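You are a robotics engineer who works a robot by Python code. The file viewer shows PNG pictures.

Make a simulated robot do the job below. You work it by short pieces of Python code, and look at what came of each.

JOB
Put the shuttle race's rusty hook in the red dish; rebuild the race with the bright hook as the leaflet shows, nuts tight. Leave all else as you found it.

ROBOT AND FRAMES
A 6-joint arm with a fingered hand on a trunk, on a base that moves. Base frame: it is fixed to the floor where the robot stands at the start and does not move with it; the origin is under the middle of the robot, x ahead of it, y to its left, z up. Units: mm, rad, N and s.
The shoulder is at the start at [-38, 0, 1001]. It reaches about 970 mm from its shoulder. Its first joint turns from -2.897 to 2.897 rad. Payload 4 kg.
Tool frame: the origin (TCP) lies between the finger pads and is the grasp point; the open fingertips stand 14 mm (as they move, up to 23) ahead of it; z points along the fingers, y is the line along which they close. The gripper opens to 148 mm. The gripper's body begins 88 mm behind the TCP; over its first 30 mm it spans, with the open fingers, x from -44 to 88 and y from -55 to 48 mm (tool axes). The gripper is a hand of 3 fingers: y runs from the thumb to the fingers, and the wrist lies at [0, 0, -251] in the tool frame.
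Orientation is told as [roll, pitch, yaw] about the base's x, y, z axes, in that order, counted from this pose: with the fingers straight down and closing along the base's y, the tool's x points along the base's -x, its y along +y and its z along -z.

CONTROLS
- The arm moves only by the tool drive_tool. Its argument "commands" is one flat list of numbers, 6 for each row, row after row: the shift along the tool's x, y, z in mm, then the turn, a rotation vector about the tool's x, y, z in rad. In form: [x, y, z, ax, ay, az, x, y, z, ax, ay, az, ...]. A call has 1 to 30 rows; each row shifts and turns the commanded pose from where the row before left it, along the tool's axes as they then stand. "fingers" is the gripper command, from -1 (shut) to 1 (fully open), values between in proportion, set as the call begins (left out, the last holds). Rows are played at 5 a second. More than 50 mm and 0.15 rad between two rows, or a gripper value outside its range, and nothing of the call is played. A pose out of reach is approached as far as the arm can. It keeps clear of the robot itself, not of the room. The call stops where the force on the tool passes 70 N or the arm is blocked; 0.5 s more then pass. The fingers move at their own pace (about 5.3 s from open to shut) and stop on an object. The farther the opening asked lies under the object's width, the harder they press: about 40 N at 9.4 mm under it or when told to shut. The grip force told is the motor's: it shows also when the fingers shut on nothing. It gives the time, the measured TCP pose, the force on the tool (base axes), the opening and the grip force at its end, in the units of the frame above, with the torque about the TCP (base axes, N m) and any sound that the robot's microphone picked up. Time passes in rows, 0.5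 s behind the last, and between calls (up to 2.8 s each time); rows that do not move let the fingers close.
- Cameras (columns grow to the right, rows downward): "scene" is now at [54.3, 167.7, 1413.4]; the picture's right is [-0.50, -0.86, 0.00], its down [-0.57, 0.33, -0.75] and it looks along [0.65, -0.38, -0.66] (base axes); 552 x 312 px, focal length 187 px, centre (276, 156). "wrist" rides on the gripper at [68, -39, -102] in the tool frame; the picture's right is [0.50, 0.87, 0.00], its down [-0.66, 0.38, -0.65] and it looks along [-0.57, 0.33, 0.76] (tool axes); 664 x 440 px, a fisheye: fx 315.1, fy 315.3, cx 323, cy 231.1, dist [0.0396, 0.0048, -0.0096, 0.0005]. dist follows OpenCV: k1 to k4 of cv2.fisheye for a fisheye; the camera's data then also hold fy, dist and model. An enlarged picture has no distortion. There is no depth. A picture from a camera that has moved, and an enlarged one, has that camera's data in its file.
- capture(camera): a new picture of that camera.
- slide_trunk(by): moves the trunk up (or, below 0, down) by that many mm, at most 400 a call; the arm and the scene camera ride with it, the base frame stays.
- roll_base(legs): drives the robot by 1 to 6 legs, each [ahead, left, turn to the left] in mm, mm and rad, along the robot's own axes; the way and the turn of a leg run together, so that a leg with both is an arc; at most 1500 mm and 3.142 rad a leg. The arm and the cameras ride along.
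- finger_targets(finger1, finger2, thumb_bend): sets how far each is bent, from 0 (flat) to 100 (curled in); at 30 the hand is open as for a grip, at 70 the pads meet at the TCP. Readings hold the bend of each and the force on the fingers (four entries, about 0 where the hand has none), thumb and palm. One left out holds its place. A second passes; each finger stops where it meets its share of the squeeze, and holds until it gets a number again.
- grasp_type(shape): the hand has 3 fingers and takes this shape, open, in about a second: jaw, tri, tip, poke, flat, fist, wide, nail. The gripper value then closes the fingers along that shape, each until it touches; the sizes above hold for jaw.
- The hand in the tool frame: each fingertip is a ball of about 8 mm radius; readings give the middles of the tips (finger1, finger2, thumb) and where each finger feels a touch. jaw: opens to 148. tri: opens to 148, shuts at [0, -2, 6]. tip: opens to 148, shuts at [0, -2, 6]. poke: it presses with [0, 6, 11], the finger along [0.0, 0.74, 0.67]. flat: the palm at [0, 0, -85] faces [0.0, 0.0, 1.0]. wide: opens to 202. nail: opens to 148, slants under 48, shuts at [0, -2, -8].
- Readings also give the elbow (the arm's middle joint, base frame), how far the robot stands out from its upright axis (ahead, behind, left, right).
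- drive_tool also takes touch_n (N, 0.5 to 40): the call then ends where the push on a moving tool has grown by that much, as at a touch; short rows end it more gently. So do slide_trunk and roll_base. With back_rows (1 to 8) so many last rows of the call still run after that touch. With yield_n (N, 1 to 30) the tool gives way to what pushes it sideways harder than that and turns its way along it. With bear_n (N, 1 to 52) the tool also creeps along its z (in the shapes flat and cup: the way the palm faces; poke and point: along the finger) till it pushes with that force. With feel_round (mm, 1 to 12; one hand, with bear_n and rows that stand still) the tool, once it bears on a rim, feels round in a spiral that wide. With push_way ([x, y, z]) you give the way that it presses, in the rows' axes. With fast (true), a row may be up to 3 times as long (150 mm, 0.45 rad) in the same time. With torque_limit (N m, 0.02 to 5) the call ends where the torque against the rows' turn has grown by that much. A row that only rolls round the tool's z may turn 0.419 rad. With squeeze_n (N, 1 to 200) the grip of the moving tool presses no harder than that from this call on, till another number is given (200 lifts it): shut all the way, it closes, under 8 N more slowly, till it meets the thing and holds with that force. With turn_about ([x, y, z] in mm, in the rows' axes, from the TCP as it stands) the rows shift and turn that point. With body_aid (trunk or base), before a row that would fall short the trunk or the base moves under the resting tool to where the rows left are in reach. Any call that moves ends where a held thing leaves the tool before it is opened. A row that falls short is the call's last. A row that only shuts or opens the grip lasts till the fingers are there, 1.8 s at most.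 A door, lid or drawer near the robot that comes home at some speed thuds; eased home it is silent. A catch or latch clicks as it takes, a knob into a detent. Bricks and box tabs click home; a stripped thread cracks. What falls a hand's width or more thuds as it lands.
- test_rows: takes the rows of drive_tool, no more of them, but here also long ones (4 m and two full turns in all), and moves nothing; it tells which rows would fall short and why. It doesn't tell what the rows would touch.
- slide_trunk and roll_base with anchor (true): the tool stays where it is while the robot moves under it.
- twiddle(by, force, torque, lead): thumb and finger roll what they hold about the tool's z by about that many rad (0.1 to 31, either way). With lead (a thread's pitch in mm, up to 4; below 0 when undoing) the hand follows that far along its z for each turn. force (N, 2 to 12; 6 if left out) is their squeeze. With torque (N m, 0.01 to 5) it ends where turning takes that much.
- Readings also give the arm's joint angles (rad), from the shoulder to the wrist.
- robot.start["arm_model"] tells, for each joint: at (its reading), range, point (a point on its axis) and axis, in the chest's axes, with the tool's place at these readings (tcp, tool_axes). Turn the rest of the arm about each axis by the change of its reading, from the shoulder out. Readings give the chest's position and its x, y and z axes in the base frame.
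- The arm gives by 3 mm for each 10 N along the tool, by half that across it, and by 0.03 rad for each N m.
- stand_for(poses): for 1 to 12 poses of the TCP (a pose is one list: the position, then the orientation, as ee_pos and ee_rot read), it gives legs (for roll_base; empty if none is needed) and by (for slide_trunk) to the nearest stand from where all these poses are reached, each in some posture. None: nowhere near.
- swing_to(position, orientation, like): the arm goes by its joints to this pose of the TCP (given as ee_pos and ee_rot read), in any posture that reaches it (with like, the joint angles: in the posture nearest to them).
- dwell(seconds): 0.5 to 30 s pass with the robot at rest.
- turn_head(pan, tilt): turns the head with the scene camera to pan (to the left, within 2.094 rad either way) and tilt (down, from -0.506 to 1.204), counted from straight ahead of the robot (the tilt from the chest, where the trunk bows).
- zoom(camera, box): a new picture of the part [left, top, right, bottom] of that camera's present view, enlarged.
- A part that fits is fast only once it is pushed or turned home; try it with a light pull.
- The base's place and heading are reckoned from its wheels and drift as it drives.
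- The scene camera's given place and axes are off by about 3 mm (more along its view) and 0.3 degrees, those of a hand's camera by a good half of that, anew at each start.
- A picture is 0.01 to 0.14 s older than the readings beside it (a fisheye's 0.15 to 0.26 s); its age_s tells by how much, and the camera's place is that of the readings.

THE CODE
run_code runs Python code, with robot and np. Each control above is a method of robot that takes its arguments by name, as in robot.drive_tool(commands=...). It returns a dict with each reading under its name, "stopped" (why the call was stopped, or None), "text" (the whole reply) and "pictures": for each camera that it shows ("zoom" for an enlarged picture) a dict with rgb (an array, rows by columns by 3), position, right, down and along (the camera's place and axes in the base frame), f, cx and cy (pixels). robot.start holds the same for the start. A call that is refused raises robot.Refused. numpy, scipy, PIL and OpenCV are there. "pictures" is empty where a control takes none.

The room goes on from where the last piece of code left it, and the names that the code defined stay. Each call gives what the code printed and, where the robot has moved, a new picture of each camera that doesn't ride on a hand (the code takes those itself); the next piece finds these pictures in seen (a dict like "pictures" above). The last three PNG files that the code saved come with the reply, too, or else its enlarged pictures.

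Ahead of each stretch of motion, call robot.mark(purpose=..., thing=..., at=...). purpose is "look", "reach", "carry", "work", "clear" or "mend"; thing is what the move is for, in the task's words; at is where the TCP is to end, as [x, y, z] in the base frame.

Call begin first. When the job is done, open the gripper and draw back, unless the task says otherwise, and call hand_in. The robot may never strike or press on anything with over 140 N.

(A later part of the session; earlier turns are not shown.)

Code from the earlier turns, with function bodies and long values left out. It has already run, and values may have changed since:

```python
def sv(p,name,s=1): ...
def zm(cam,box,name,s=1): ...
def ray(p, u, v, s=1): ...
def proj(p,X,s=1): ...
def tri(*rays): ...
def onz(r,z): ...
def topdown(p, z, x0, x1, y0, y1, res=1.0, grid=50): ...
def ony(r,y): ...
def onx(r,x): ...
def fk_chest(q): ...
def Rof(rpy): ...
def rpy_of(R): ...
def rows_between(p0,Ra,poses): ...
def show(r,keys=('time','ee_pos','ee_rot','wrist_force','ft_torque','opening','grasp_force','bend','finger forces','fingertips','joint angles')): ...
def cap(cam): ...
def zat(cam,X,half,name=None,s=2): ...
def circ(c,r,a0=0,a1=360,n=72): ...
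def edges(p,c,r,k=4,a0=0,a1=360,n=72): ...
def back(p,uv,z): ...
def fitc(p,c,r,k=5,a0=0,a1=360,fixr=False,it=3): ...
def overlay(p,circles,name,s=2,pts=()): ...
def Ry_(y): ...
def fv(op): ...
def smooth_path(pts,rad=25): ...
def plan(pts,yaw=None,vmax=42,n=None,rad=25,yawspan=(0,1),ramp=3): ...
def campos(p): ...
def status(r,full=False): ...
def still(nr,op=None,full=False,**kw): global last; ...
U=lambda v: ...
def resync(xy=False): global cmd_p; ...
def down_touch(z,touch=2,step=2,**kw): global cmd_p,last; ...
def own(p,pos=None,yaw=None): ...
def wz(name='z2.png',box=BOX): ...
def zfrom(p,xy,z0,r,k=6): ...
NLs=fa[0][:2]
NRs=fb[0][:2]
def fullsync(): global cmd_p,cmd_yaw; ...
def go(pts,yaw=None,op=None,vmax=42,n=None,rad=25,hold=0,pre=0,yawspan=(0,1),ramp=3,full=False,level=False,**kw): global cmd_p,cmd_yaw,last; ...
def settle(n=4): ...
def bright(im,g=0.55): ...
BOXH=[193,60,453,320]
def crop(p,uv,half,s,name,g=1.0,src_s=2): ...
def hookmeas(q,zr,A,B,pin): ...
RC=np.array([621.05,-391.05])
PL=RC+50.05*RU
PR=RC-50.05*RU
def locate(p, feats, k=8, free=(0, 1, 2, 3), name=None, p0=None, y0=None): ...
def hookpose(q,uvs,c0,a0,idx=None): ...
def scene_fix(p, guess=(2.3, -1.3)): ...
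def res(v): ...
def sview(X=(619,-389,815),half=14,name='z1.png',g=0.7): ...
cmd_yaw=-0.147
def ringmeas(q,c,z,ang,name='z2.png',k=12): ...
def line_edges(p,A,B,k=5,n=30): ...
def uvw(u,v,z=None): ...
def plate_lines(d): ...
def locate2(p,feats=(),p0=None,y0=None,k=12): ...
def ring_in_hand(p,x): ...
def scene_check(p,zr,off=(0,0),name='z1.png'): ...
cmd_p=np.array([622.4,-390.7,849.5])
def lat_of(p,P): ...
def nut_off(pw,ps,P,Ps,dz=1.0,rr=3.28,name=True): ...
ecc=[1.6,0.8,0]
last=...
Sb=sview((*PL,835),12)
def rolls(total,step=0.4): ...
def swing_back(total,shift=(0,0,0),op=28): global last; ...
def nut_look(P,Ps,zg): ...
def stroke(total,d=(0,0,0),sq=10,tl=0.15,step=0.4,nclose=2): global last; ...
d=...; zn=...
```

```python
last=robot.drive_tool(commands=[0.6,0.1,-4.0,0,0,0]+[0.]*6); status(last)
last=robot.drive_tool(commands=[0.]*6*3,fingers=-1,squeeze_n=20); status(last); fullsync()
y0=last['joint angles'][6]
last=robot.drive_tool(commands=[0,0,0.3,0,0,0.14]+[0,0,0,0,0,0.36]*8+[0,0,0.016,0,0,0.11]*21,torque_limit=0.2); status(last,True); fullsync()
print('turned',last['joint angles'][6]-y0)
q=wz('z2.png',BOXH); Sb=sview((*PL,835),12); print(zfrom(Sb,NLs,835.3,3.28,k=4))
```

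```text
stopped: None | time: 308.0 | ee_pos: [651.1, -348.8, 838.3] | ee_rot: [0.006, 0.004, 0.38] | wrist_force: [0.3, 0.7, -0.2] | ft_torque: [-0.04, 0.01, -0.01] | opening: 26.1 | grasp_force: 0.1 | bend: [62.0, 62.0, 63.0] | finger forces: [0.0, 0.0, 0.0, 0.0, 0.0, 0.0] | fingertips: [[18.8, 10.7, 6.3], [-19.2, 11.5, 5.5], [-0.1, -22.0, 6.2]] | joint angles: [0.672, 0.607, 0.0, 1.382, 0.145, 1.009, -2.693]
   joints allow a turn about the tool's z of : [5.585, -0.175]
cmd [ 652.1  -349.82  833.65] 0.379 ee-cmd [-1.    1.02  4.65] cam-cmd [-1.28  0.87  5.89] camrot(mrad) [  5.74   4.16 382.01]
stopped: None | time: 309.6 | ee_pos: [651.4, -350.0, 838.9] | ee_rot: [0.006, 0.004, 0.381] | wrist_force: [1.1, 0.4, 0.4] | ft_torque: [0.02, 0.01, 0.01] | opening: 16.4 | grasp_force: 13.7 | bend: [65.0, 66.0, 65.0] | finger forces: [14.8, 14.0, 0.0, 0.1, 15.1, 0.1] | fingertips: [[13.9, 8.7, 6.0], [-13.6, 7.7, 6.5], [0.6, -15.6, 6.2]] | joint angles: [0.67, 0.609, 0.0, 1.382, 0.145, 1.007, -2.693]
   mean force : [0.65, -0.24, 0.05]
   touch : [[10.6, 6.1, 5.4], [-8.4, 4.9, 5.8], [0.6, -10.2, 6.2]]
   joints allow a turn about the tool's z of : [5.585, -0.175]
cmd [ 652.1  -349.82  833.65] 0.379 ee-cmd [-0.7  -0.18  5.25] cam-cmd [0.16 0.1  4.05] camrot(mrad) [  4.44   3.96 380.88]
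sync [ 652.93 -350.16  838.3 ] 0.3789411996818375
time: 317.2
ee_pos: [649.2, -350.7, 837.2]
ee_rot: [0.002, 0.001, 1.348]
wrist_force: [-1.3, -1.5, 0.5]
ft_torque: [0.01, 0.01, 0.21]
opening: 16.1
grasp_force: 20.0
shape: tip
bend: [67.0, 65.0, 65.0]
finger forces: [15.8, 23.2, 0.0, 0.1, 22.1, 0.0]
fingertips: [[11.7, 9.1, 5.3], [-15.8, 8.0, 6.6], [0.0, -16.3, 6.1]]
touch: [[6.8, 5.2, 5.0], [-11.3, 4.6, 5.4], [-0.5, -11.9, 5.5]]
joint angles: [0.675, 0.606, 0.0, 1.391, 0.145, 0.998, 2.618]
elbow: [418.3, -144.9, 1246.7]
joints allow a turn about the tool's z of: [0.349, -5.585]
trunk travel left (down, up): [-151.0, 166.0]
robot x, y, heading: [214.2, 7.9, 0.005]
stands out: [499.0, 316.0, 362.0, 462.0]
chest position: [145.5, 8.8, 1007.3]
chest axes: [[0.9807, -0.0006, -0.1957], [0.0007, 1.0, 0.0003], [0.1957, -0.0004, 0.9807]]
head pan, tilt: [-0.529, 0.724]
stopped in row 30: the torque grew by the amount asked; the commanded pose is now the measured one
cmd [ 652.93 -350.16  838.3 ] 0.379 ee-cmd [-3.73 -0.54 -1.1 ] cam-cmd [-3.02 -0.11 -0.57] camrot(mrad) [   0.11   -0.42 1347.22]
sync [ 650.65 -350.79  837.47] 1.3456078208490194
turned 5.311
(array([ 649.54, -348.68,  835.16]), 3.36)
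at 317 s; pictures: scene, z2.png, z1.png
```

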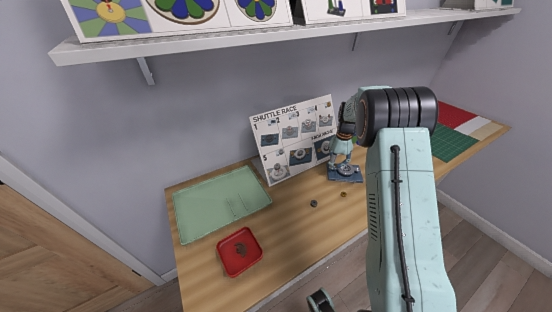

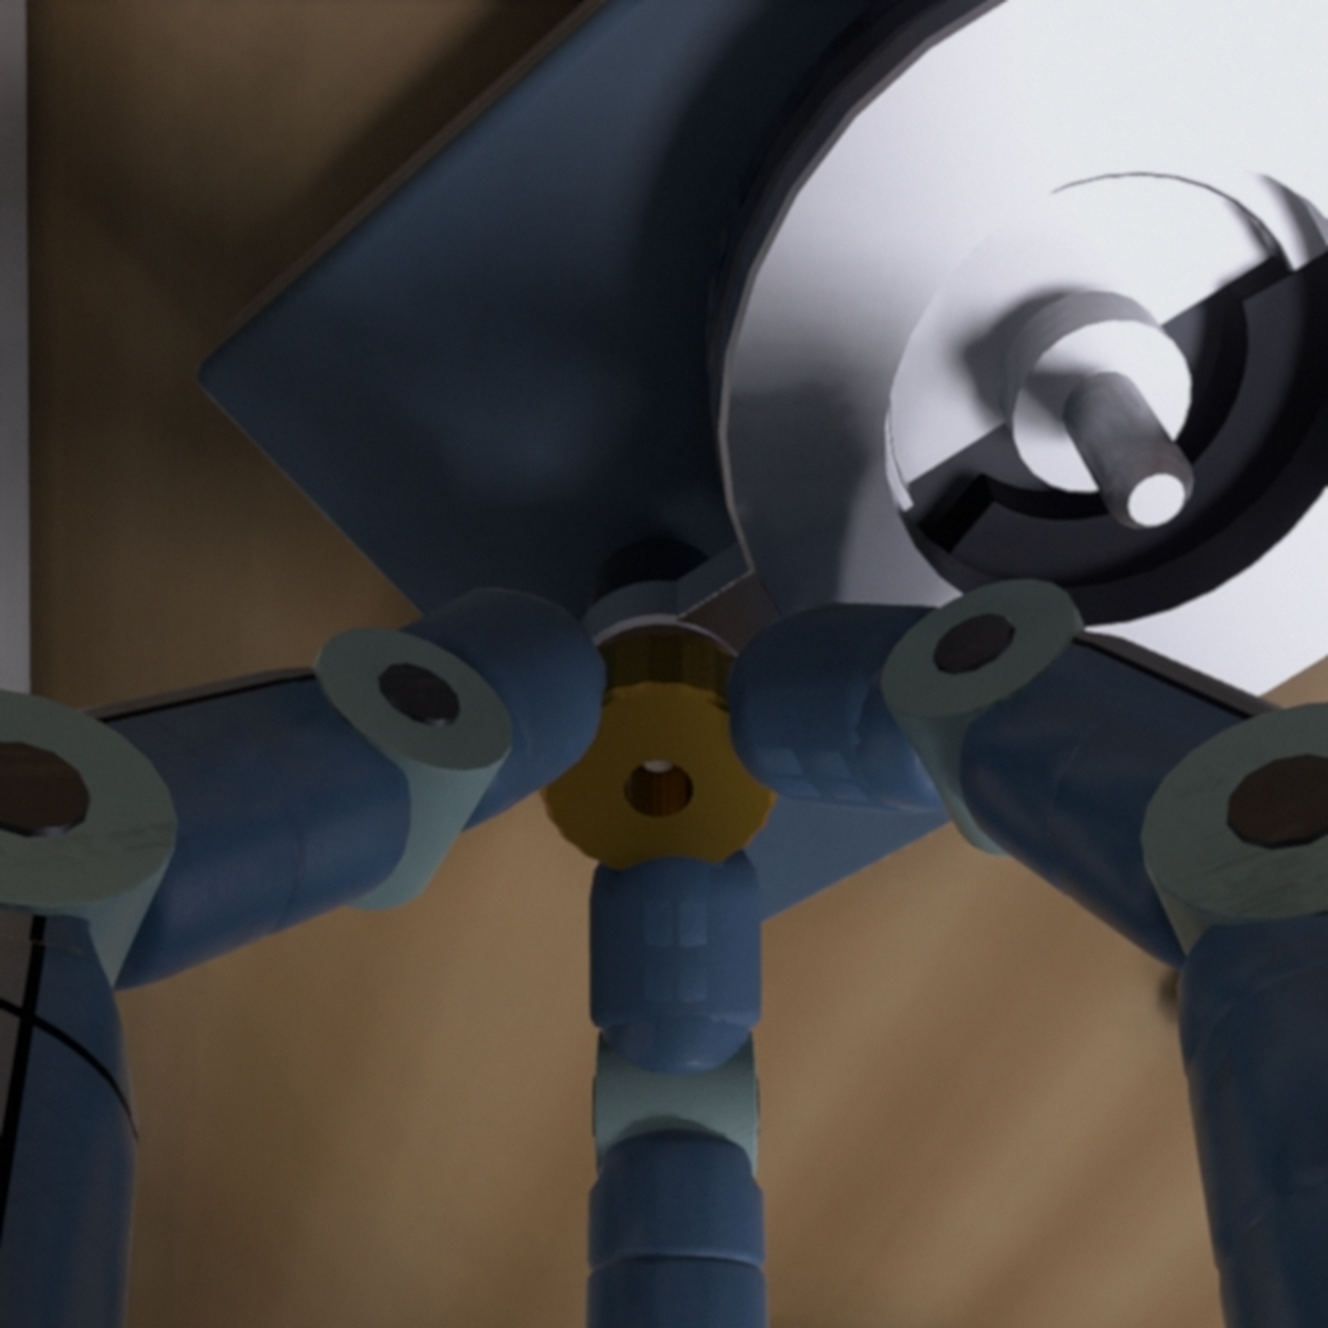

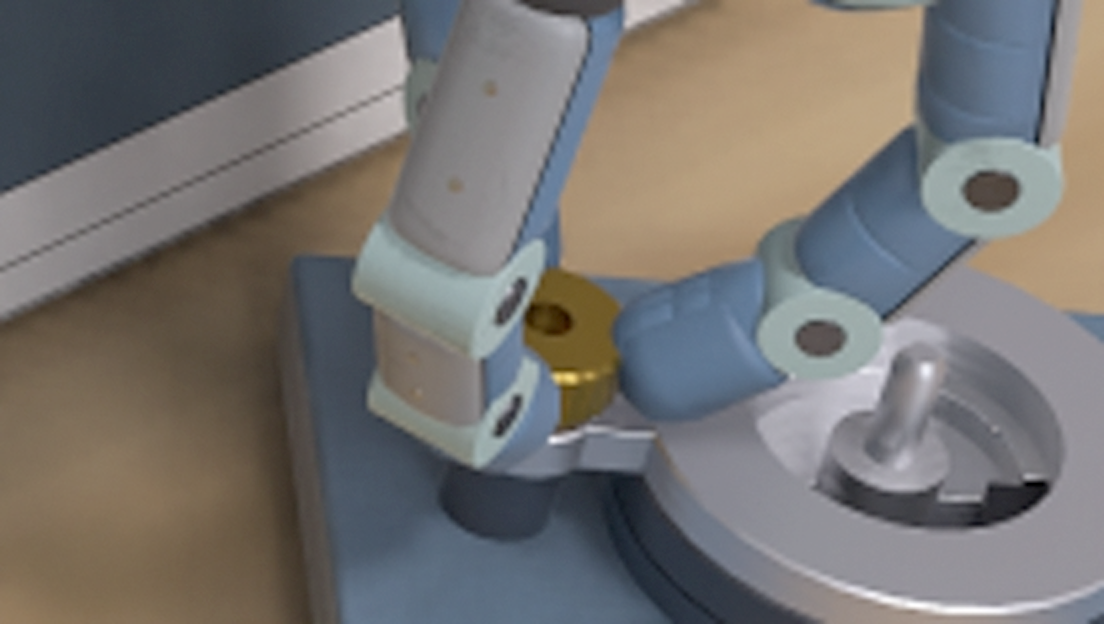

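```python
cmd_yaw-=2*np.pi
robot.mark(purpose='clear',thing='left nut',at=[PL[0],PL[1],865])
still(3,op=34)
robot.mark(purpose='reach',thing='right nut',at=[534.6,-301,796])
go([[cmd_p[0],cmd_p[1],872],[534.6,-301,862],[534.6,-301,815]],yaw=-2.4,rad=28,hold=1,ramp=2)
```

```text
stopped: None | time: 319.2 | ee_pos: [649.4, -350.1, 837.1] | ee_rot: [0.001, 0.001, 1.342] | wrist_force: [-0.4, 0.0, -0.4] | ft_torque: [0.01, 0.01, 0.01] | opening: 33.8 | grasp_force: 0.0 | bend: [61.0, 60.0, 61.0] | finger forces: [0.0, 0.0, 0.0, 0.1, 0.0, 0.1] | fingertips: [[22.0, 13.6, 6.2], [-22.2, 12.4, 5.7], [-0.3, -25.3, 5.9]] | joint angles: [0.674, 0.606, 0.0, 1.391, 0.147, 0.997, 2.625]
   mean force : [-0.53, -0.26, -0.26]
   joints allow a turn about the tool's z of : [0.349, -5.585]
cmd [ 650.65 -350.79  837.47] -4.938 ee-cmd [-1.25  0.69 -0.37] cam-cmd [-0.71  1.6   0.29] camrot(mrad) [   0.89   -1.88 1341.94]
stopped: None | time: 323.7 | ee_pos: [533.3, -299.9, 815.8] | ee_rot: [-0.001, -0.004, -2.406] | wrist_force: [-0.4, -0.5, -0.3] | ft_torque: [0.0, 0.01, 0.01] | opening: 33.8 | grasp_force: 0.1 | bend: [61.0, 60.0, 61.0] | finger forces: [0.0, 0.0, 0.1, 0.1, 0.0, 0.0] | fingertips: [[22.0, 13.6, 6.2], [-22.2, 12.4, 5.7], [-0.3, -25.3, 5.9]] | joint angles: [0.737, 0.382, 0.0, 1.913, 0.199, 0.712, -0.044]
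   joints allow a turn about the tool's z of : [2.967, -2.967]
cmd [ 534.6 -301.   815. ] -2.4 ee-cmd [-1.3  1.1  0.8] cam-cmd [-1.19  0.41 -0.16] camrot(mrad) [   -1.33     0.1  -2405.61]
at 324 s; pictures: scene
```

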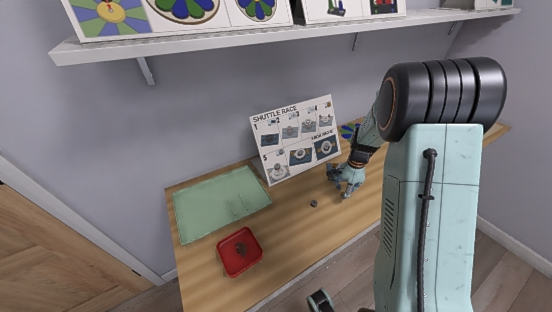

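```python
resync()
q=wz('z2.png')
f=fitc(q,[534.6,-301,794.2],3.28,k=16); f2=fitc(q,f[0]-[0,0,0.6],11.2,k=5); print(f,f2)
overlay(q,[f[:2],f2[:2]],'z2.png')
S=sview((*PL,835),12); print(zfrom(S,NLs,835.3,3.28,k=4))
```

```text
(array([ 533.61, -302.73,  794.2 ]), 3.29, 0.0, 72) (array([ 533.67, -302.55,  793.6 ]), 11.45, 0.06, 70)
(array([ 649.49, -348.72,  835.3 ]), 3.3)
at 324 s; pictures: z2.png, z1.png
```

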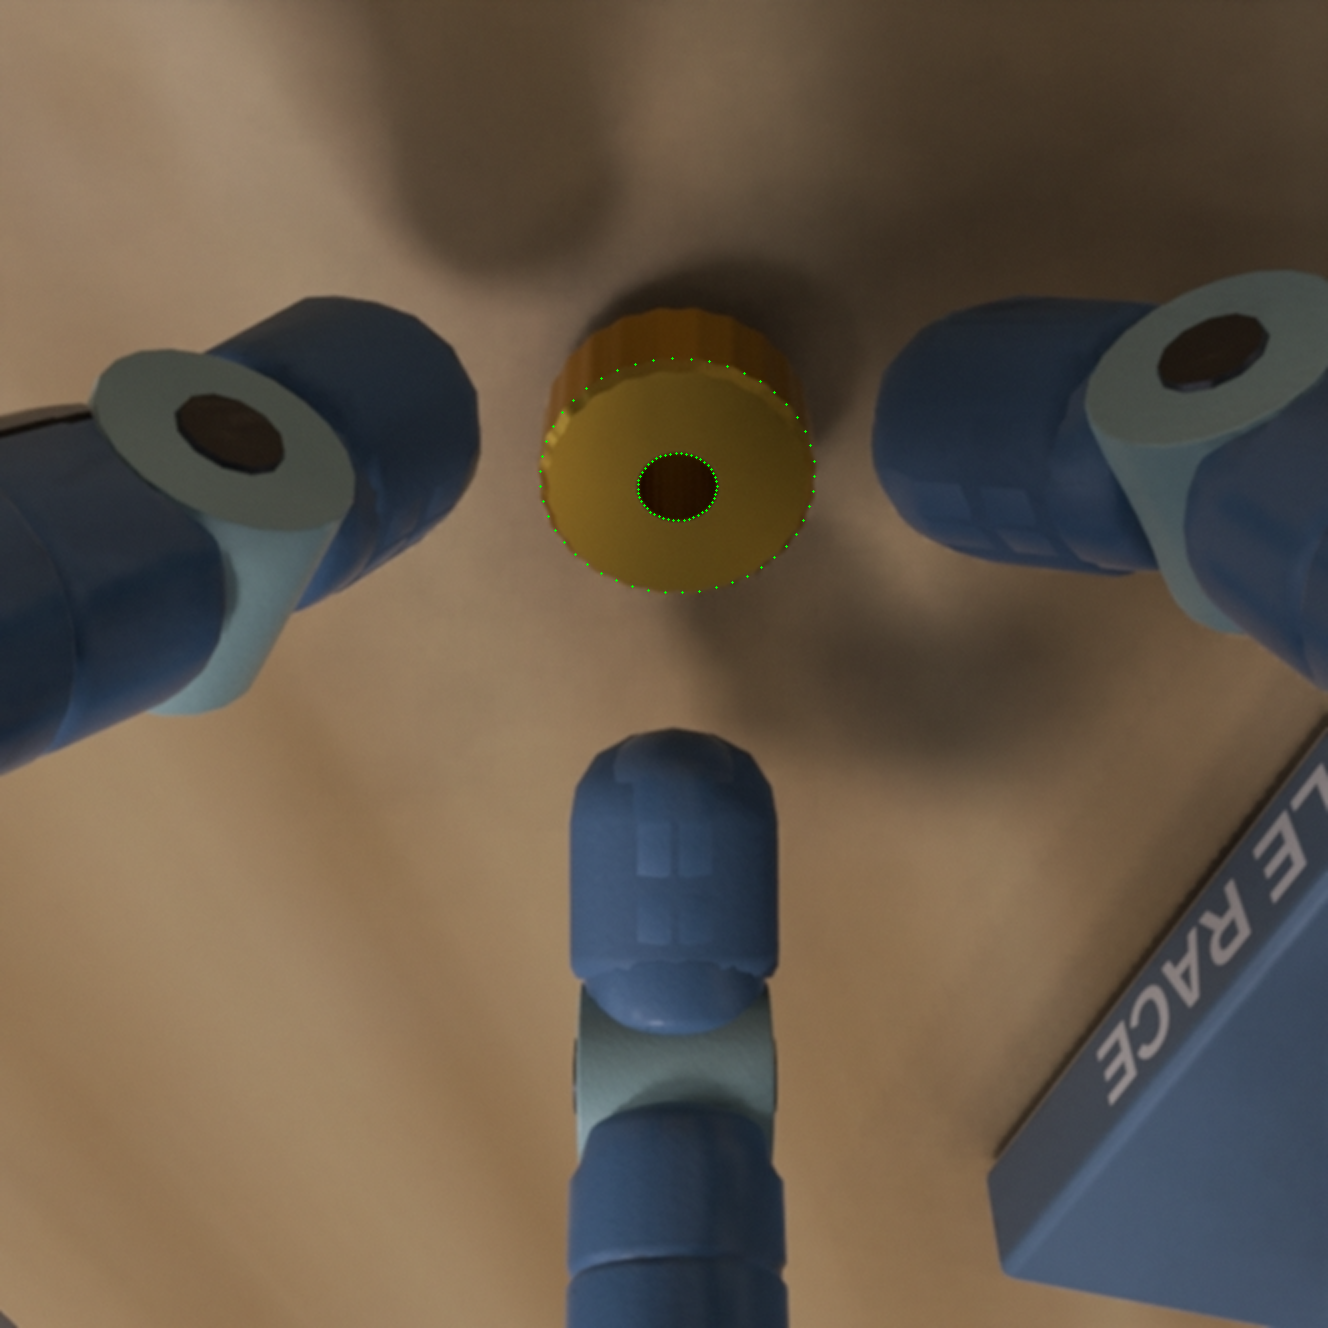

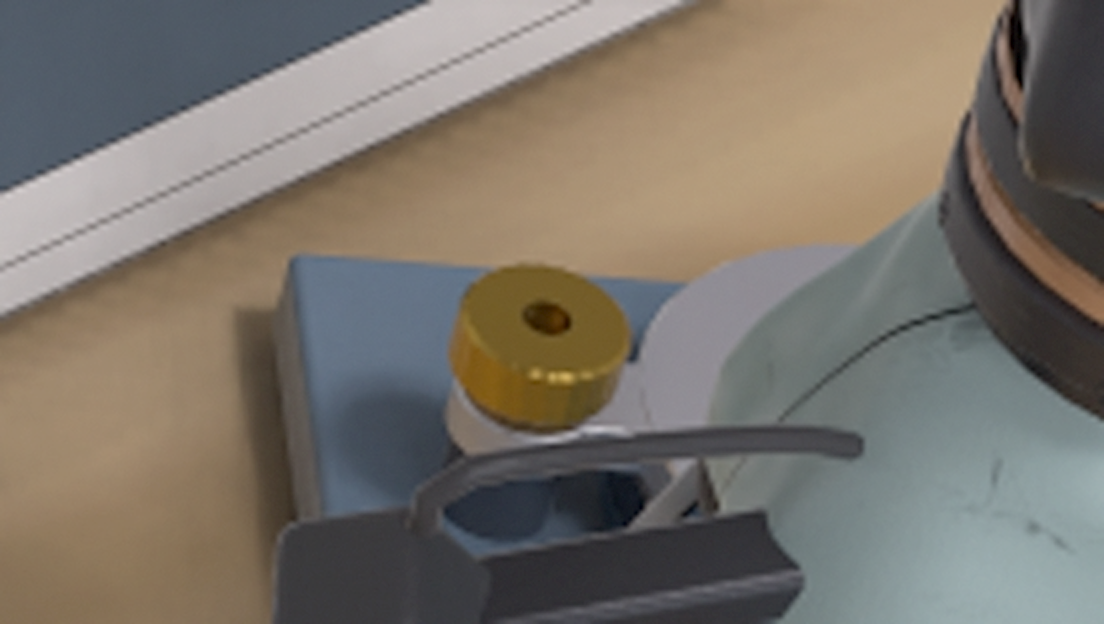

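```python
import inspect
robot.mark(purpose='reach',thing='right nut',at=[533.7,-302.5,796.2])
go([[533.7,-302.5,796.2]],n=5,op=30,hold=1)
still(5,op=0,squeeze_n=10,full=True)
q=wz('z2.png',BOXH); f=fitc(q,[*cmd_p[:2],794.2],3.28,k=10); overlay(q,[f[:2]],'z2.png'); print(f, Ry_(cmd_yaw).T@(f[0]-cmd_p))
```

```text
stopped: None | time: 325.1 | ee_pos: [533.0, -302.5, 797.4] | ee_rot: [-0.001, -0.004, -2.408] | wrist_force: [-0.5, -0.3, 0.8] | ft_torque: [0.0, -0.01, -0.01] | opening: 29.7 | grasp_force: 0.0 | bend: [62.0, 62.0, 62.0] | finger forces: [0.0, 0.0, 0.1, 0.0, 0.0, 0.1] | fingertips: [[20.3, 10.5, 6.2], [-18.6, 10.8, 5.8], [0.1, -23.3, 5.7]] | joint angles: [0.735, 0.417, 0.0, 1.918, 0.208, 0.672, -0.052]
   joints allow a turn about the tool's z of : [2.967, -2.967]
cmd [ 533.7 -302.5  796.2] -2.4 ee-cmd [-0.7  0.   1.2] cam-cmd [-2.21  0.07  0.16] camrot(mrad) [   -2.7     -1.12 -2407.46]
time: 327.1
ee_pos: [533.0, -302.6, 797.4]
ee_rot: [-0.001, -0.004, -2.408]
wrist_force: [-0.3, 0.2, -0.5]
mean force: [0.05, -0.09, -0.03]
ft_torque: [0.0, -0.01, -0.02]
opening: 18.7
grasp_force: 6.7
shape: tip
bend: [65.0, 66.0, 65.0]
finger forces: [6.3, 5.5, 0.0, 0.0, 6.3, 0.0]
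fingertips: [[15.0, 7.5, 5.9], [-14.2, 6.5, 5.5], [-0.3, -16.6, 5.4]]
touch: [[10.4, 5.5, 5.7], [-7.6, 4.2, 4.8], [1.5, -11.5, 6.5]]
joint angles: [0.735, 0.417, 0.0, 1.918, 0.208, 0.672, -0.052]
elbow: [375.8, -117.2, 1294.8]
joints allow a turn about the tool's z of: [2.967, -2.967]
trunk travel left (down, up): [-151.0, 166.0]
robot x, y, heading: [214.3, 7.8, 0.005]
stands out: [381.0, 316.0, 362.0, 370.0]
chest position: [145.6, 9.1, 1007.3]
chest axes: [[0.9806, -0.0006, -0.1958], [0.0007, 1.0, 0.0], [0.1958, -0.0001, 0.9806]]
head pan, tilt: [-0.529, 0.724]
cmd [ 533.7 -302.5  796.2] -2.4 ee-cmd [-0.7 -0.1  1.2] cam-cmd [-2.18  0.05  0.08] camrot(mrad) [   -2.47    -1.12 -2407.35]
(array([ 533.2 , -302.06,  794.2 ]), 3.32, 0.04, 72) [-0.07 -0.66  2.  ]
at 327 s; pictures: scene, z2.png
```

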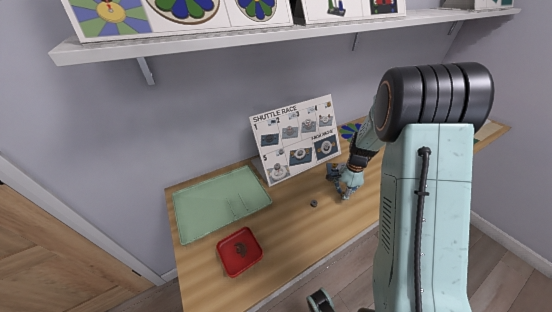

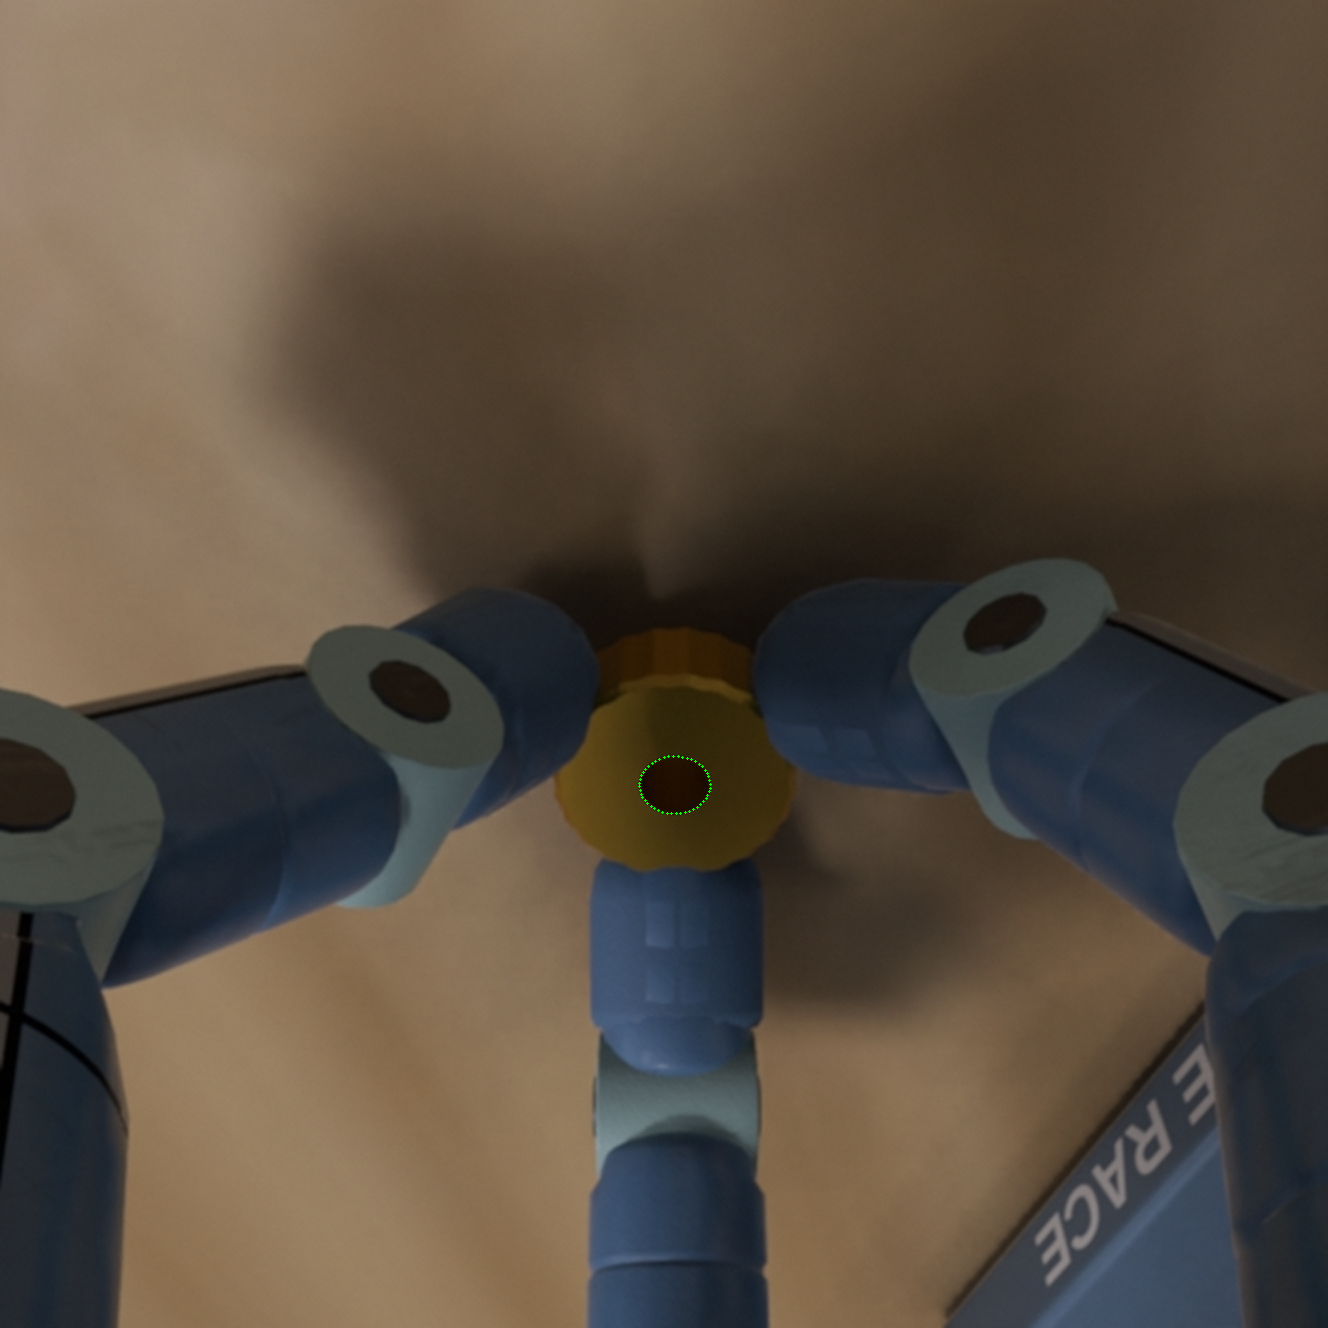

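```python
ecc=np.array([-0.07,-0.66,0])
T=PR-(Ry_(0.2)@ecc)[:2]; print(T)
robot.mark(purpose='carry',thing='right nut',at=[float(T[0]),float(T[1]),840])
go([[533.7,-302.5,866],[*T,866],[*T,853.5]],yaw=0.2,n=25,yawspan=(0.1,0.97),hold=1,rad=12)
fullsync()
```

```text
[ 591.64 -431.06]
stopped: None | time: 332.5 | ee_pos: [590.6, -429.7, 852.6] | ee_rot: [-0.002, 0.0, 0.195] | wrist_force: [-0.2, -0.2, 0.0] | ft_torque: [-0.01, -0.03, 0.01] | opening: 18.6 | grasp_force: 9.9 | bend: [65.0, 66.0, 65.0] | finger forces: [8.9, 7.1, 0.0, 0.0, 9.5, 0.1] | fingertips: [[15.0, 7.5, 5.9], [-14.2, 6.5, 5.5], [-0.3, -16.6, 5.4]] | joint angles: [0.846, 0.63, 0.0, 1.339, 0.169, 1.045, -2.688]
   touch : [[10.3, 5.6, 6.3], [-9.0, 5.4, 4.9], [0.9, -11.7, 5.7]]
   joints allow a turn about the tool's z of : [5.585, -0.175]
cmd [ 591.64 -431.06  853.5 ] 0.2 ee-cmd [-1.04  1.36 -0.9 ] cam-cmd [-1.76  0.39 -1.01] camrot(mrad) [ -2.51   0.32 196.38]
sync [ 591.34 -430.49  852.55] 0.19369231792870192
at 333 s; pictures: scene
```

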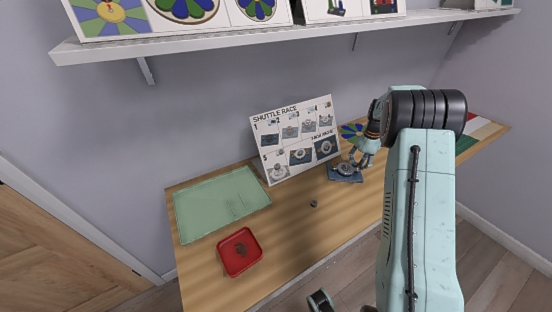

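```python
q=wz('z2.png',BOXH); Sb=zat('scene',(*PR,835),12,'z1.png')
try:
    x,o=nut_off(q,Sb,PR,NRs,dz=2.0)
except Exception as e: print(e)
```

```text
located [ 590.89 -429.07  852.82] 0.1901 med res 0.095 n 208
wrist off [-0.55  2.08] (3.36, 0.04, 64) | scene off [-0.49 -0.85] (3.27, 0.05, 72) | combined [-1.58  1.2 ] top z 850.82
at 333 s; pictures: z2.png, z1.png
```

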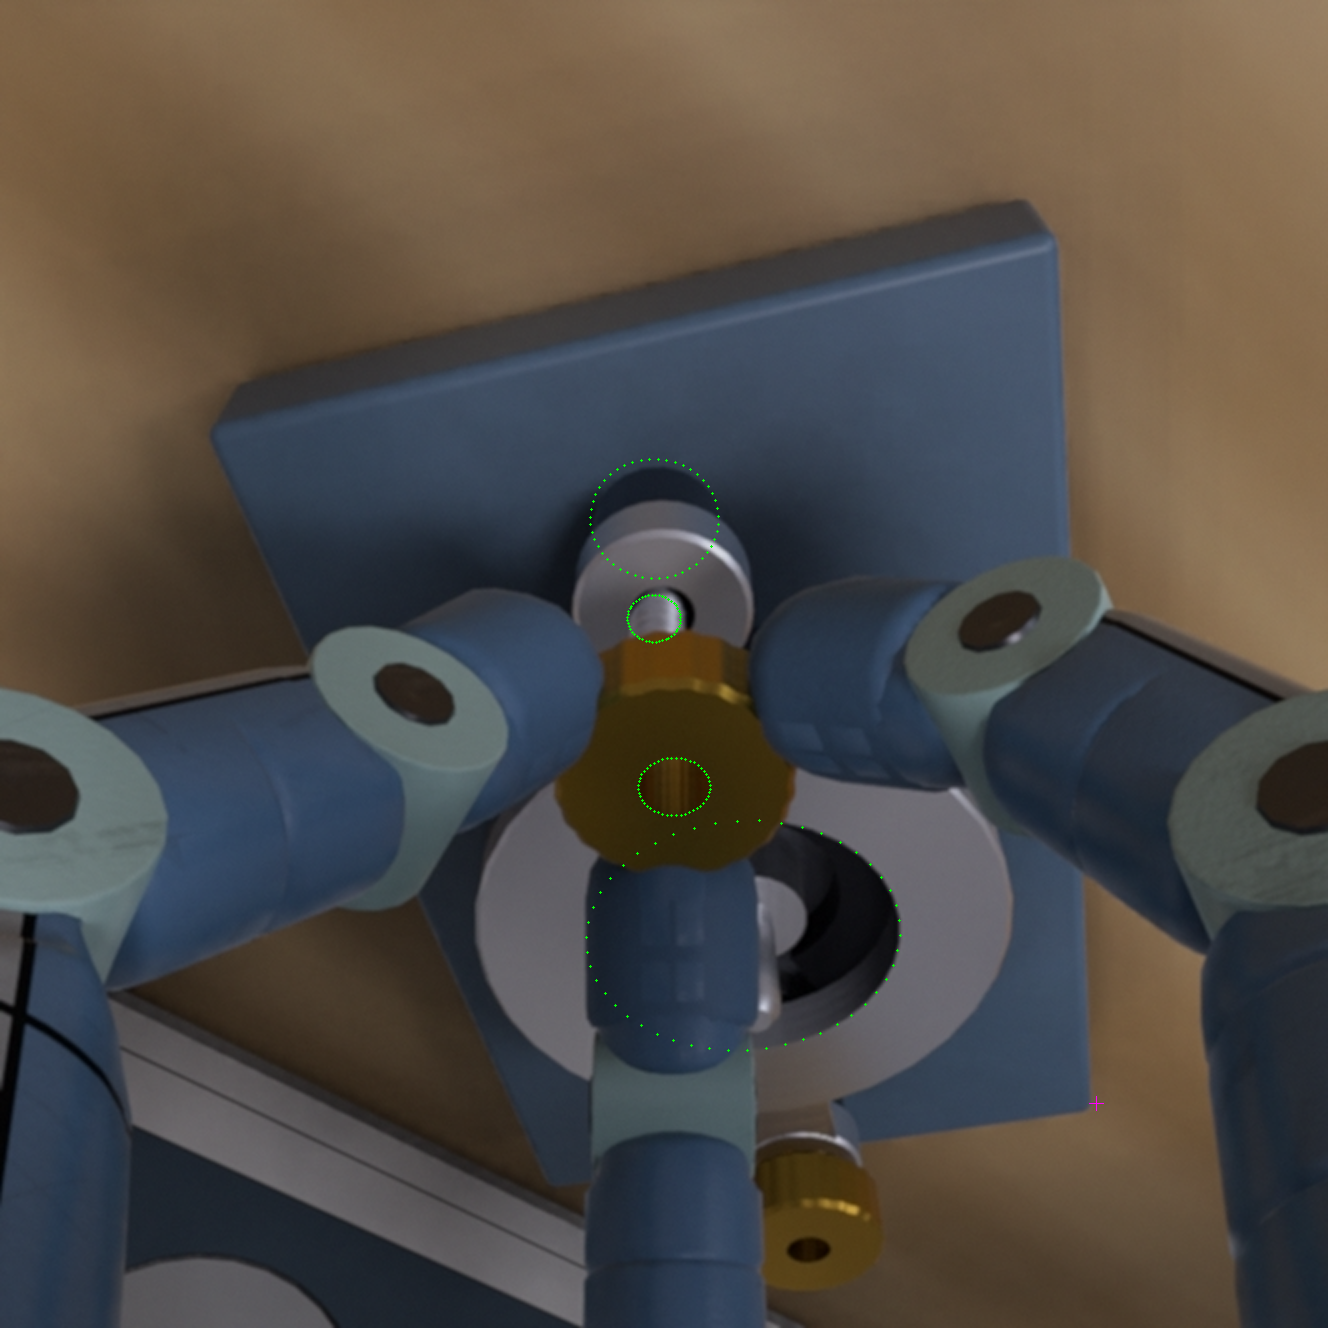

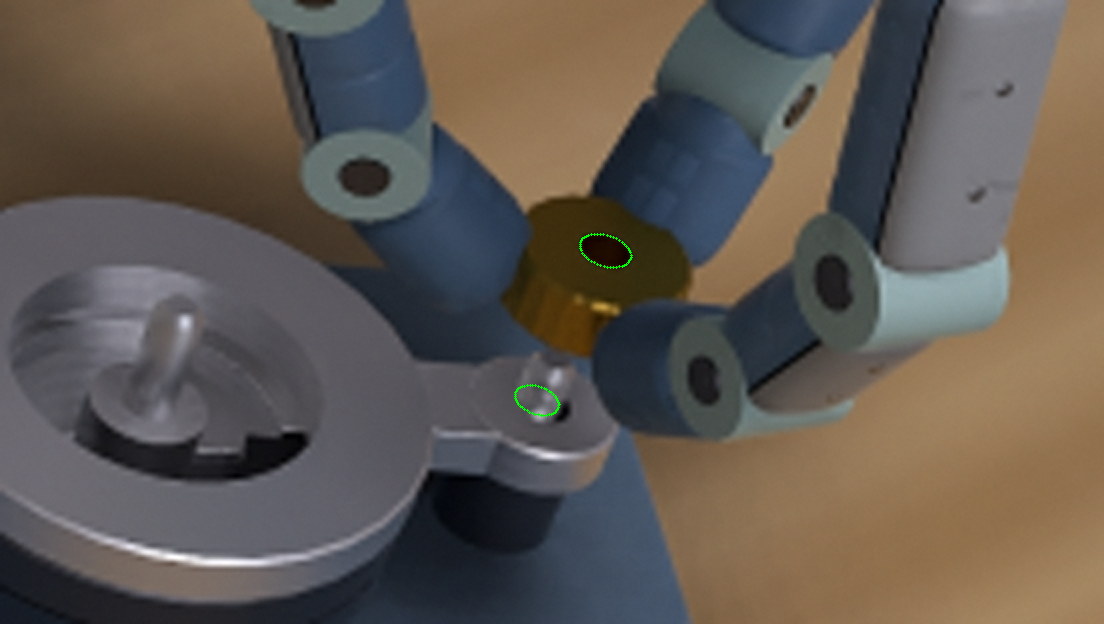

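```python
go([[cmd_p[0]+1.3,cmd_p[1]-1.5,846.4]],n=3,hold=2)
q=wz('z2.png',BOXH); Sb=zat('scene',(*PR,835),12,'z1.png')
x,o=nut_off(q,Sb,PR,NRs,dz=2.0)
```

```text
stopped: None | time: 333.8 | ee_pos: [590.6, -431.3, 847.0] | ee_rot: [-0.004, 0.0, 0.195] | wrist_force: [-0.1, -0.3, -0.4] | ft_torque: [-0.02, 0.01, 0.02] | opening: 18.3 | grasp_force: 10.0 | bend: [65.0, 66.0, 65.0] | finger forces: [8.9, 7.2, 0.1, 0.0, 9.7, 0.1] | fingertips: [[15.0, 7.5, 5.9], [-14.2, 6.5, 5.5], [-0.3, -16.6, 5.4]] | joint angles: [0.845, 0.639, 0.0, 1.337, 0.169, 1.037, -2.686]
   mean force : [-0.18, -0.17, -0.22]
   touch : [[11.1, 5.3, 5.6], [-8.9, 5.2, 5.4], [0.8, -12.0, 5.6]]
   joints allow a turn about the tool's z of : [5.585, -0.175]
cmd [ 592.64 -431.99  846.4 ] 0.194 ee-cmd [-2.04  0.69  0.6 ] cam-cmd [-1.23  0.83  0.88] camrot(mrad) [ -3.61  -1.81 192.74]
located [ 593.45 -430.42  846.36] 0.209 med res 0.102 n 215
Traceback (most recent call last):
  File "code88", line 3, in <module>
    x,o=nut_off(q,Sb,PR,NRs,dz=2.0)
        ~~~~~~~^^^^^^^^^^^^^^^^^^^^
  File "code75", line 7, in nut_off
    fs=fitc(ps,[*(Ps+ow),z-0.7],rr,k=6); ls,vs=lat_of(ps,Ps); os_=fs[0][:2]-Ps
  File "code14", line 31, in fitc
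    s=least_squares(lambda x:np.linalg.norm(P[:,:2]-x[:2],axis=1)-x[2],[*c[:2],r],loss='cauchy',f_scale=0.15);c[:2]=s.x[:2];r=s.x[2]
  File "code14", line 31, in <lambda>
    s=least_squares(lambda x:np.linalg.norm(P[:,:2]-x[:2],axis=1)-x[2],[*c[:2],r],loss='cauchy',f_scale=0.15);c[:2]=s.x[:2];r=s.x[2]
                                            ~^^^^^^
IndexError: too many indices for array: array is 1-dimensional, but 2 were indexed
at 334 s; pictures: scene, z2.png, z1.png
```

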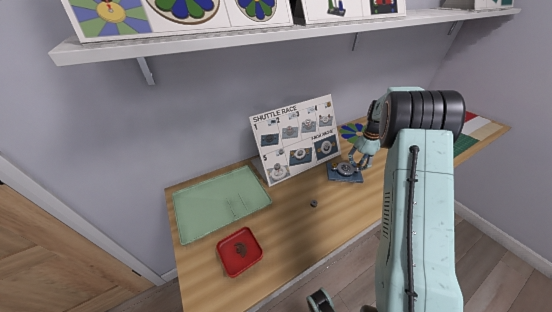

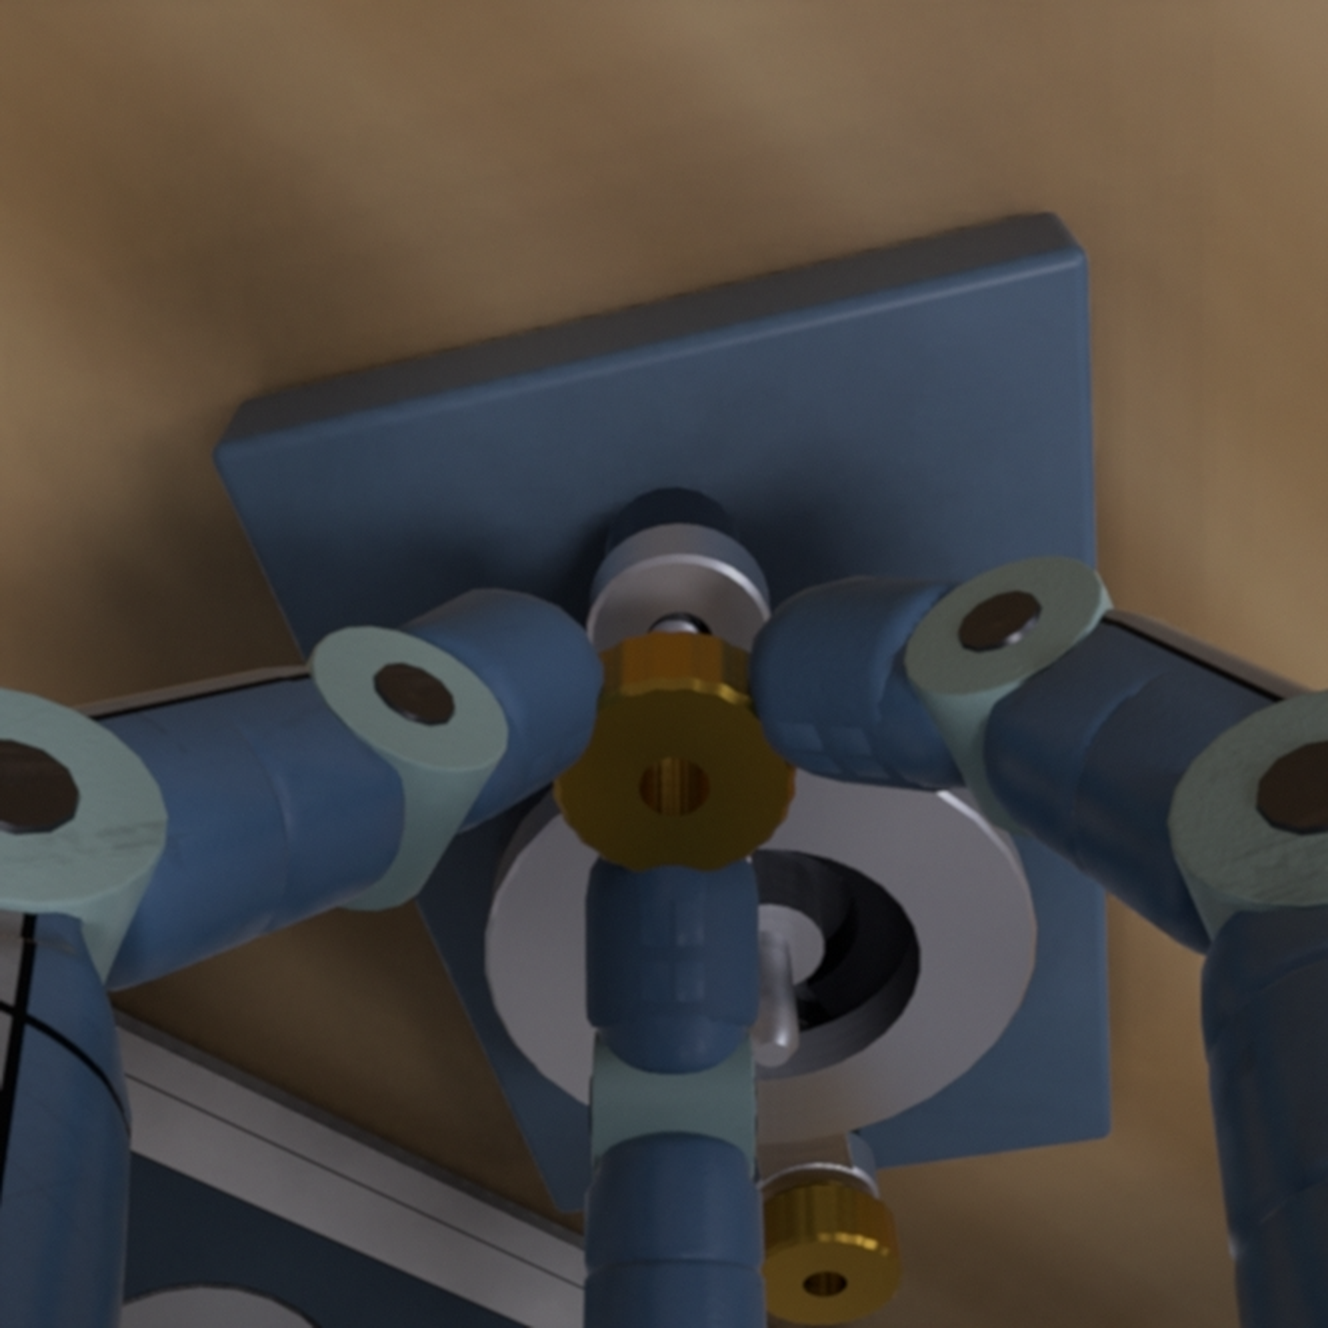

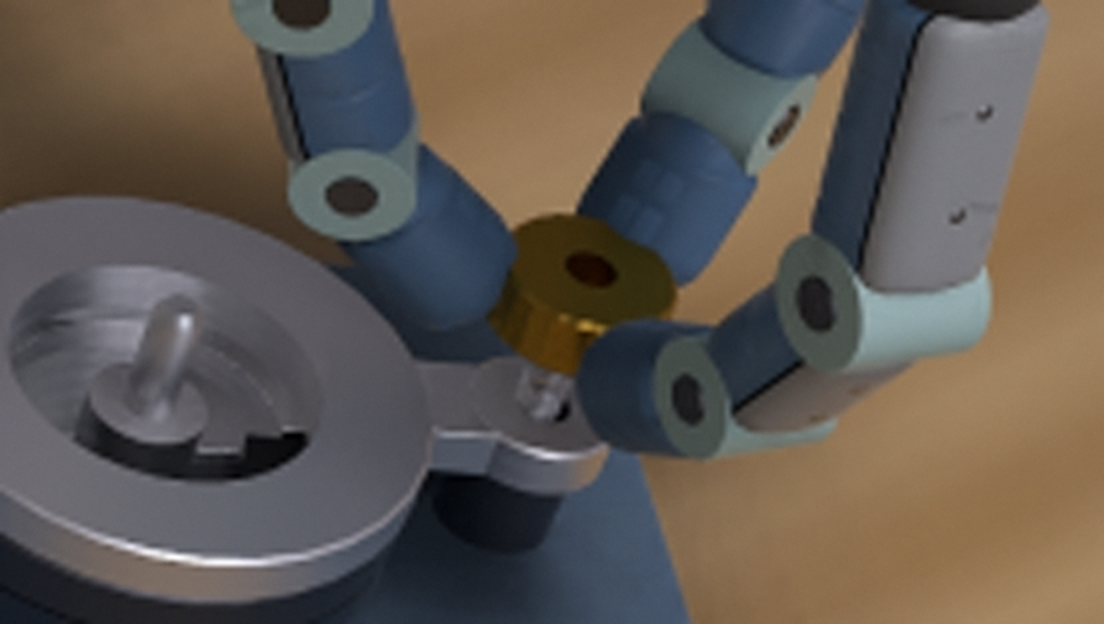

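```python
Sb=zat('scene',(*PR,835),12,'z1.png')
for z in (843.5,844.5,845.5):
    c=onz(Sb,591/2,269/2,z) if True else None
    fs=fitc(Sb,c,3.28,k=4); ls,vs=lat_of(Sb,NRs); print(z,fs,'lat',(fs[0][:2]-NRs)@ls,'along',(fs[0][:2]-NRs)@vs)
print(ls,vs)
q=wz('z2.png',BOXH)
x=locate(q,[([*RC,821.3],20.7),([*RC,820.6],35.3,-60,130)],k=10,free=(0,1,2),y0=0.191)
q2=own(q,x[:3],x[3]); fw=fitc(q2,[x[0],x[1]-.5,x[2]-2],3.28,k=12); lw,vw=lat_of(q2,PR); print(fw,fw[0][:2]-PR,(fw[0][:2]-PR)@lw,lw)
overlay(q2,[fw[:2],(np.r_[PR,821.3],2.9),(np.r_[RC,821.3],20.7),(np.r_[PR,797.5],7.85),(np.r_[PL,835.3],3.28)],'z2.png')
overlay(Sb,[fs[:2],(np.r_[NRs,821.3],2.9),(np.r_[NRs,829.3],2.9)],'z1.png')
```

```text
Traceback (most recent call last):
  File "code89", line 3, in <module>
    c=onz(Sb,591/2,269/2,z) if True else None
      ~~~^^^^^^^^^^^^^^^^^^
TypeError: onz() takes 2 positional arguments but 4 were given
at 334 s; pictures: z1.png
```

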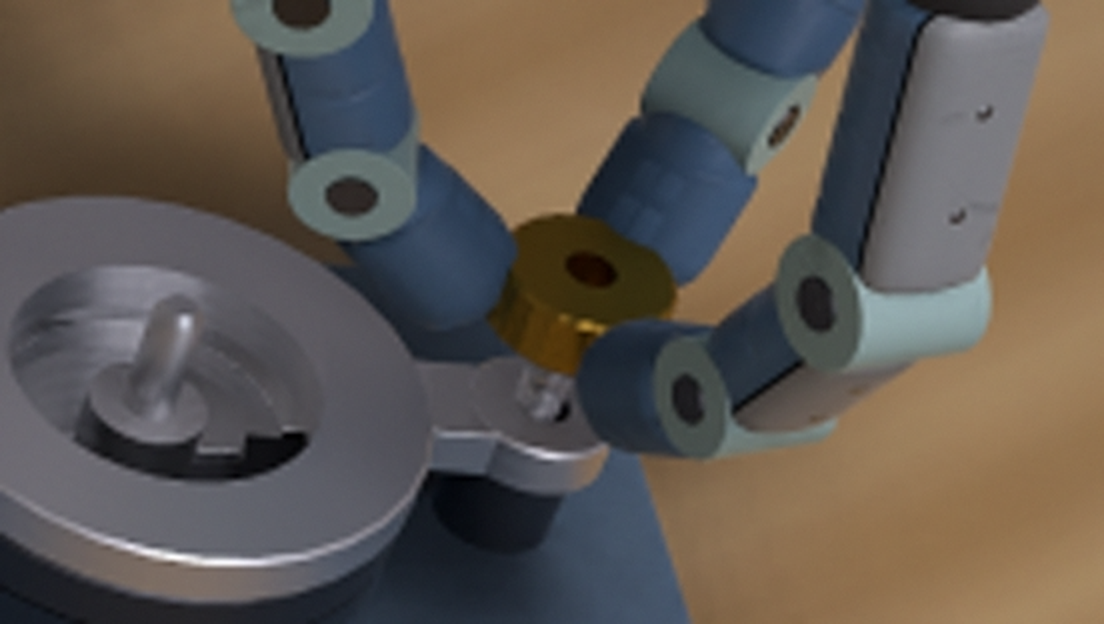

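```python
for z in (843.5,844.5,845.5):
    c=back(Sb,np.array([[591/2,269/2]]),z)[0]
    fs=fitc(Sb,c,3.28,k=4); ls,vs=lat_of(Sb,NRs); print(z,fs,'lat',(fs[0][:2]-NRs)@ls,'along',(fs[0][:2]-NRs)@vs)
print(ls,vs)
q=wz('z2.png',BOXH)
x=locate(q,[([*RC,821.3],20.7),([*RC,820.6],35.3,-60,130)],k=10,free=(0,1,2),y0=0.191)
q2=own(q,x[:3],x[3]); fw=fitc(q2,[x[0],x[1]-.5,x[2]-2],3.28,k=12); lw,vw=lat_of(q2,PR); print(fw,fw[0][:2]-PR,(fw[0][:2]-PR)@lw,lw)
overlay(q2,[fw[:2],(np.r_[PR,821.3],2.9),(np.r_[RC,821.3],20.7),(np.r_[PR,797.5],7.85),(np.r_[PL,835.3],3.28)],'z2.png')
overlay(Sb,[fs[:2],(np.r_[NRs,821.3],2.9),(np.r_[NRs,829.3],2.9)],'z1.png')
```

```text
843.5 (array([ 590.1 , -433.81,  843.5 ]), 3.33, 0.06, 72) lat -0.08052340582972536 along 3.6566750963278354
844.5 (array([ 589.54, -432.75,  844.5 ]), 3.33, 0.07, 72) lat -0.0800565675449234 along 2.4538655146417
845.5 (array([ 588.97, -431.67,  845.5 ]), 3.32, 0.06, 72) lat -0.07863143136286047 along 1.2366339483221545
[0.88 0.47] [ 0.47 -0.88]
located [ 592.33 -430.35  846.79] 0.191 med res 0.114 n 101
(array([ 592.75, -430.87,  844.79]), 3.33, 0.04, 68) [0.91 0.82] 0.006607221380392939 [-0.67  0.74]
at 334 s; pictures: z2.png, z1.png
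```

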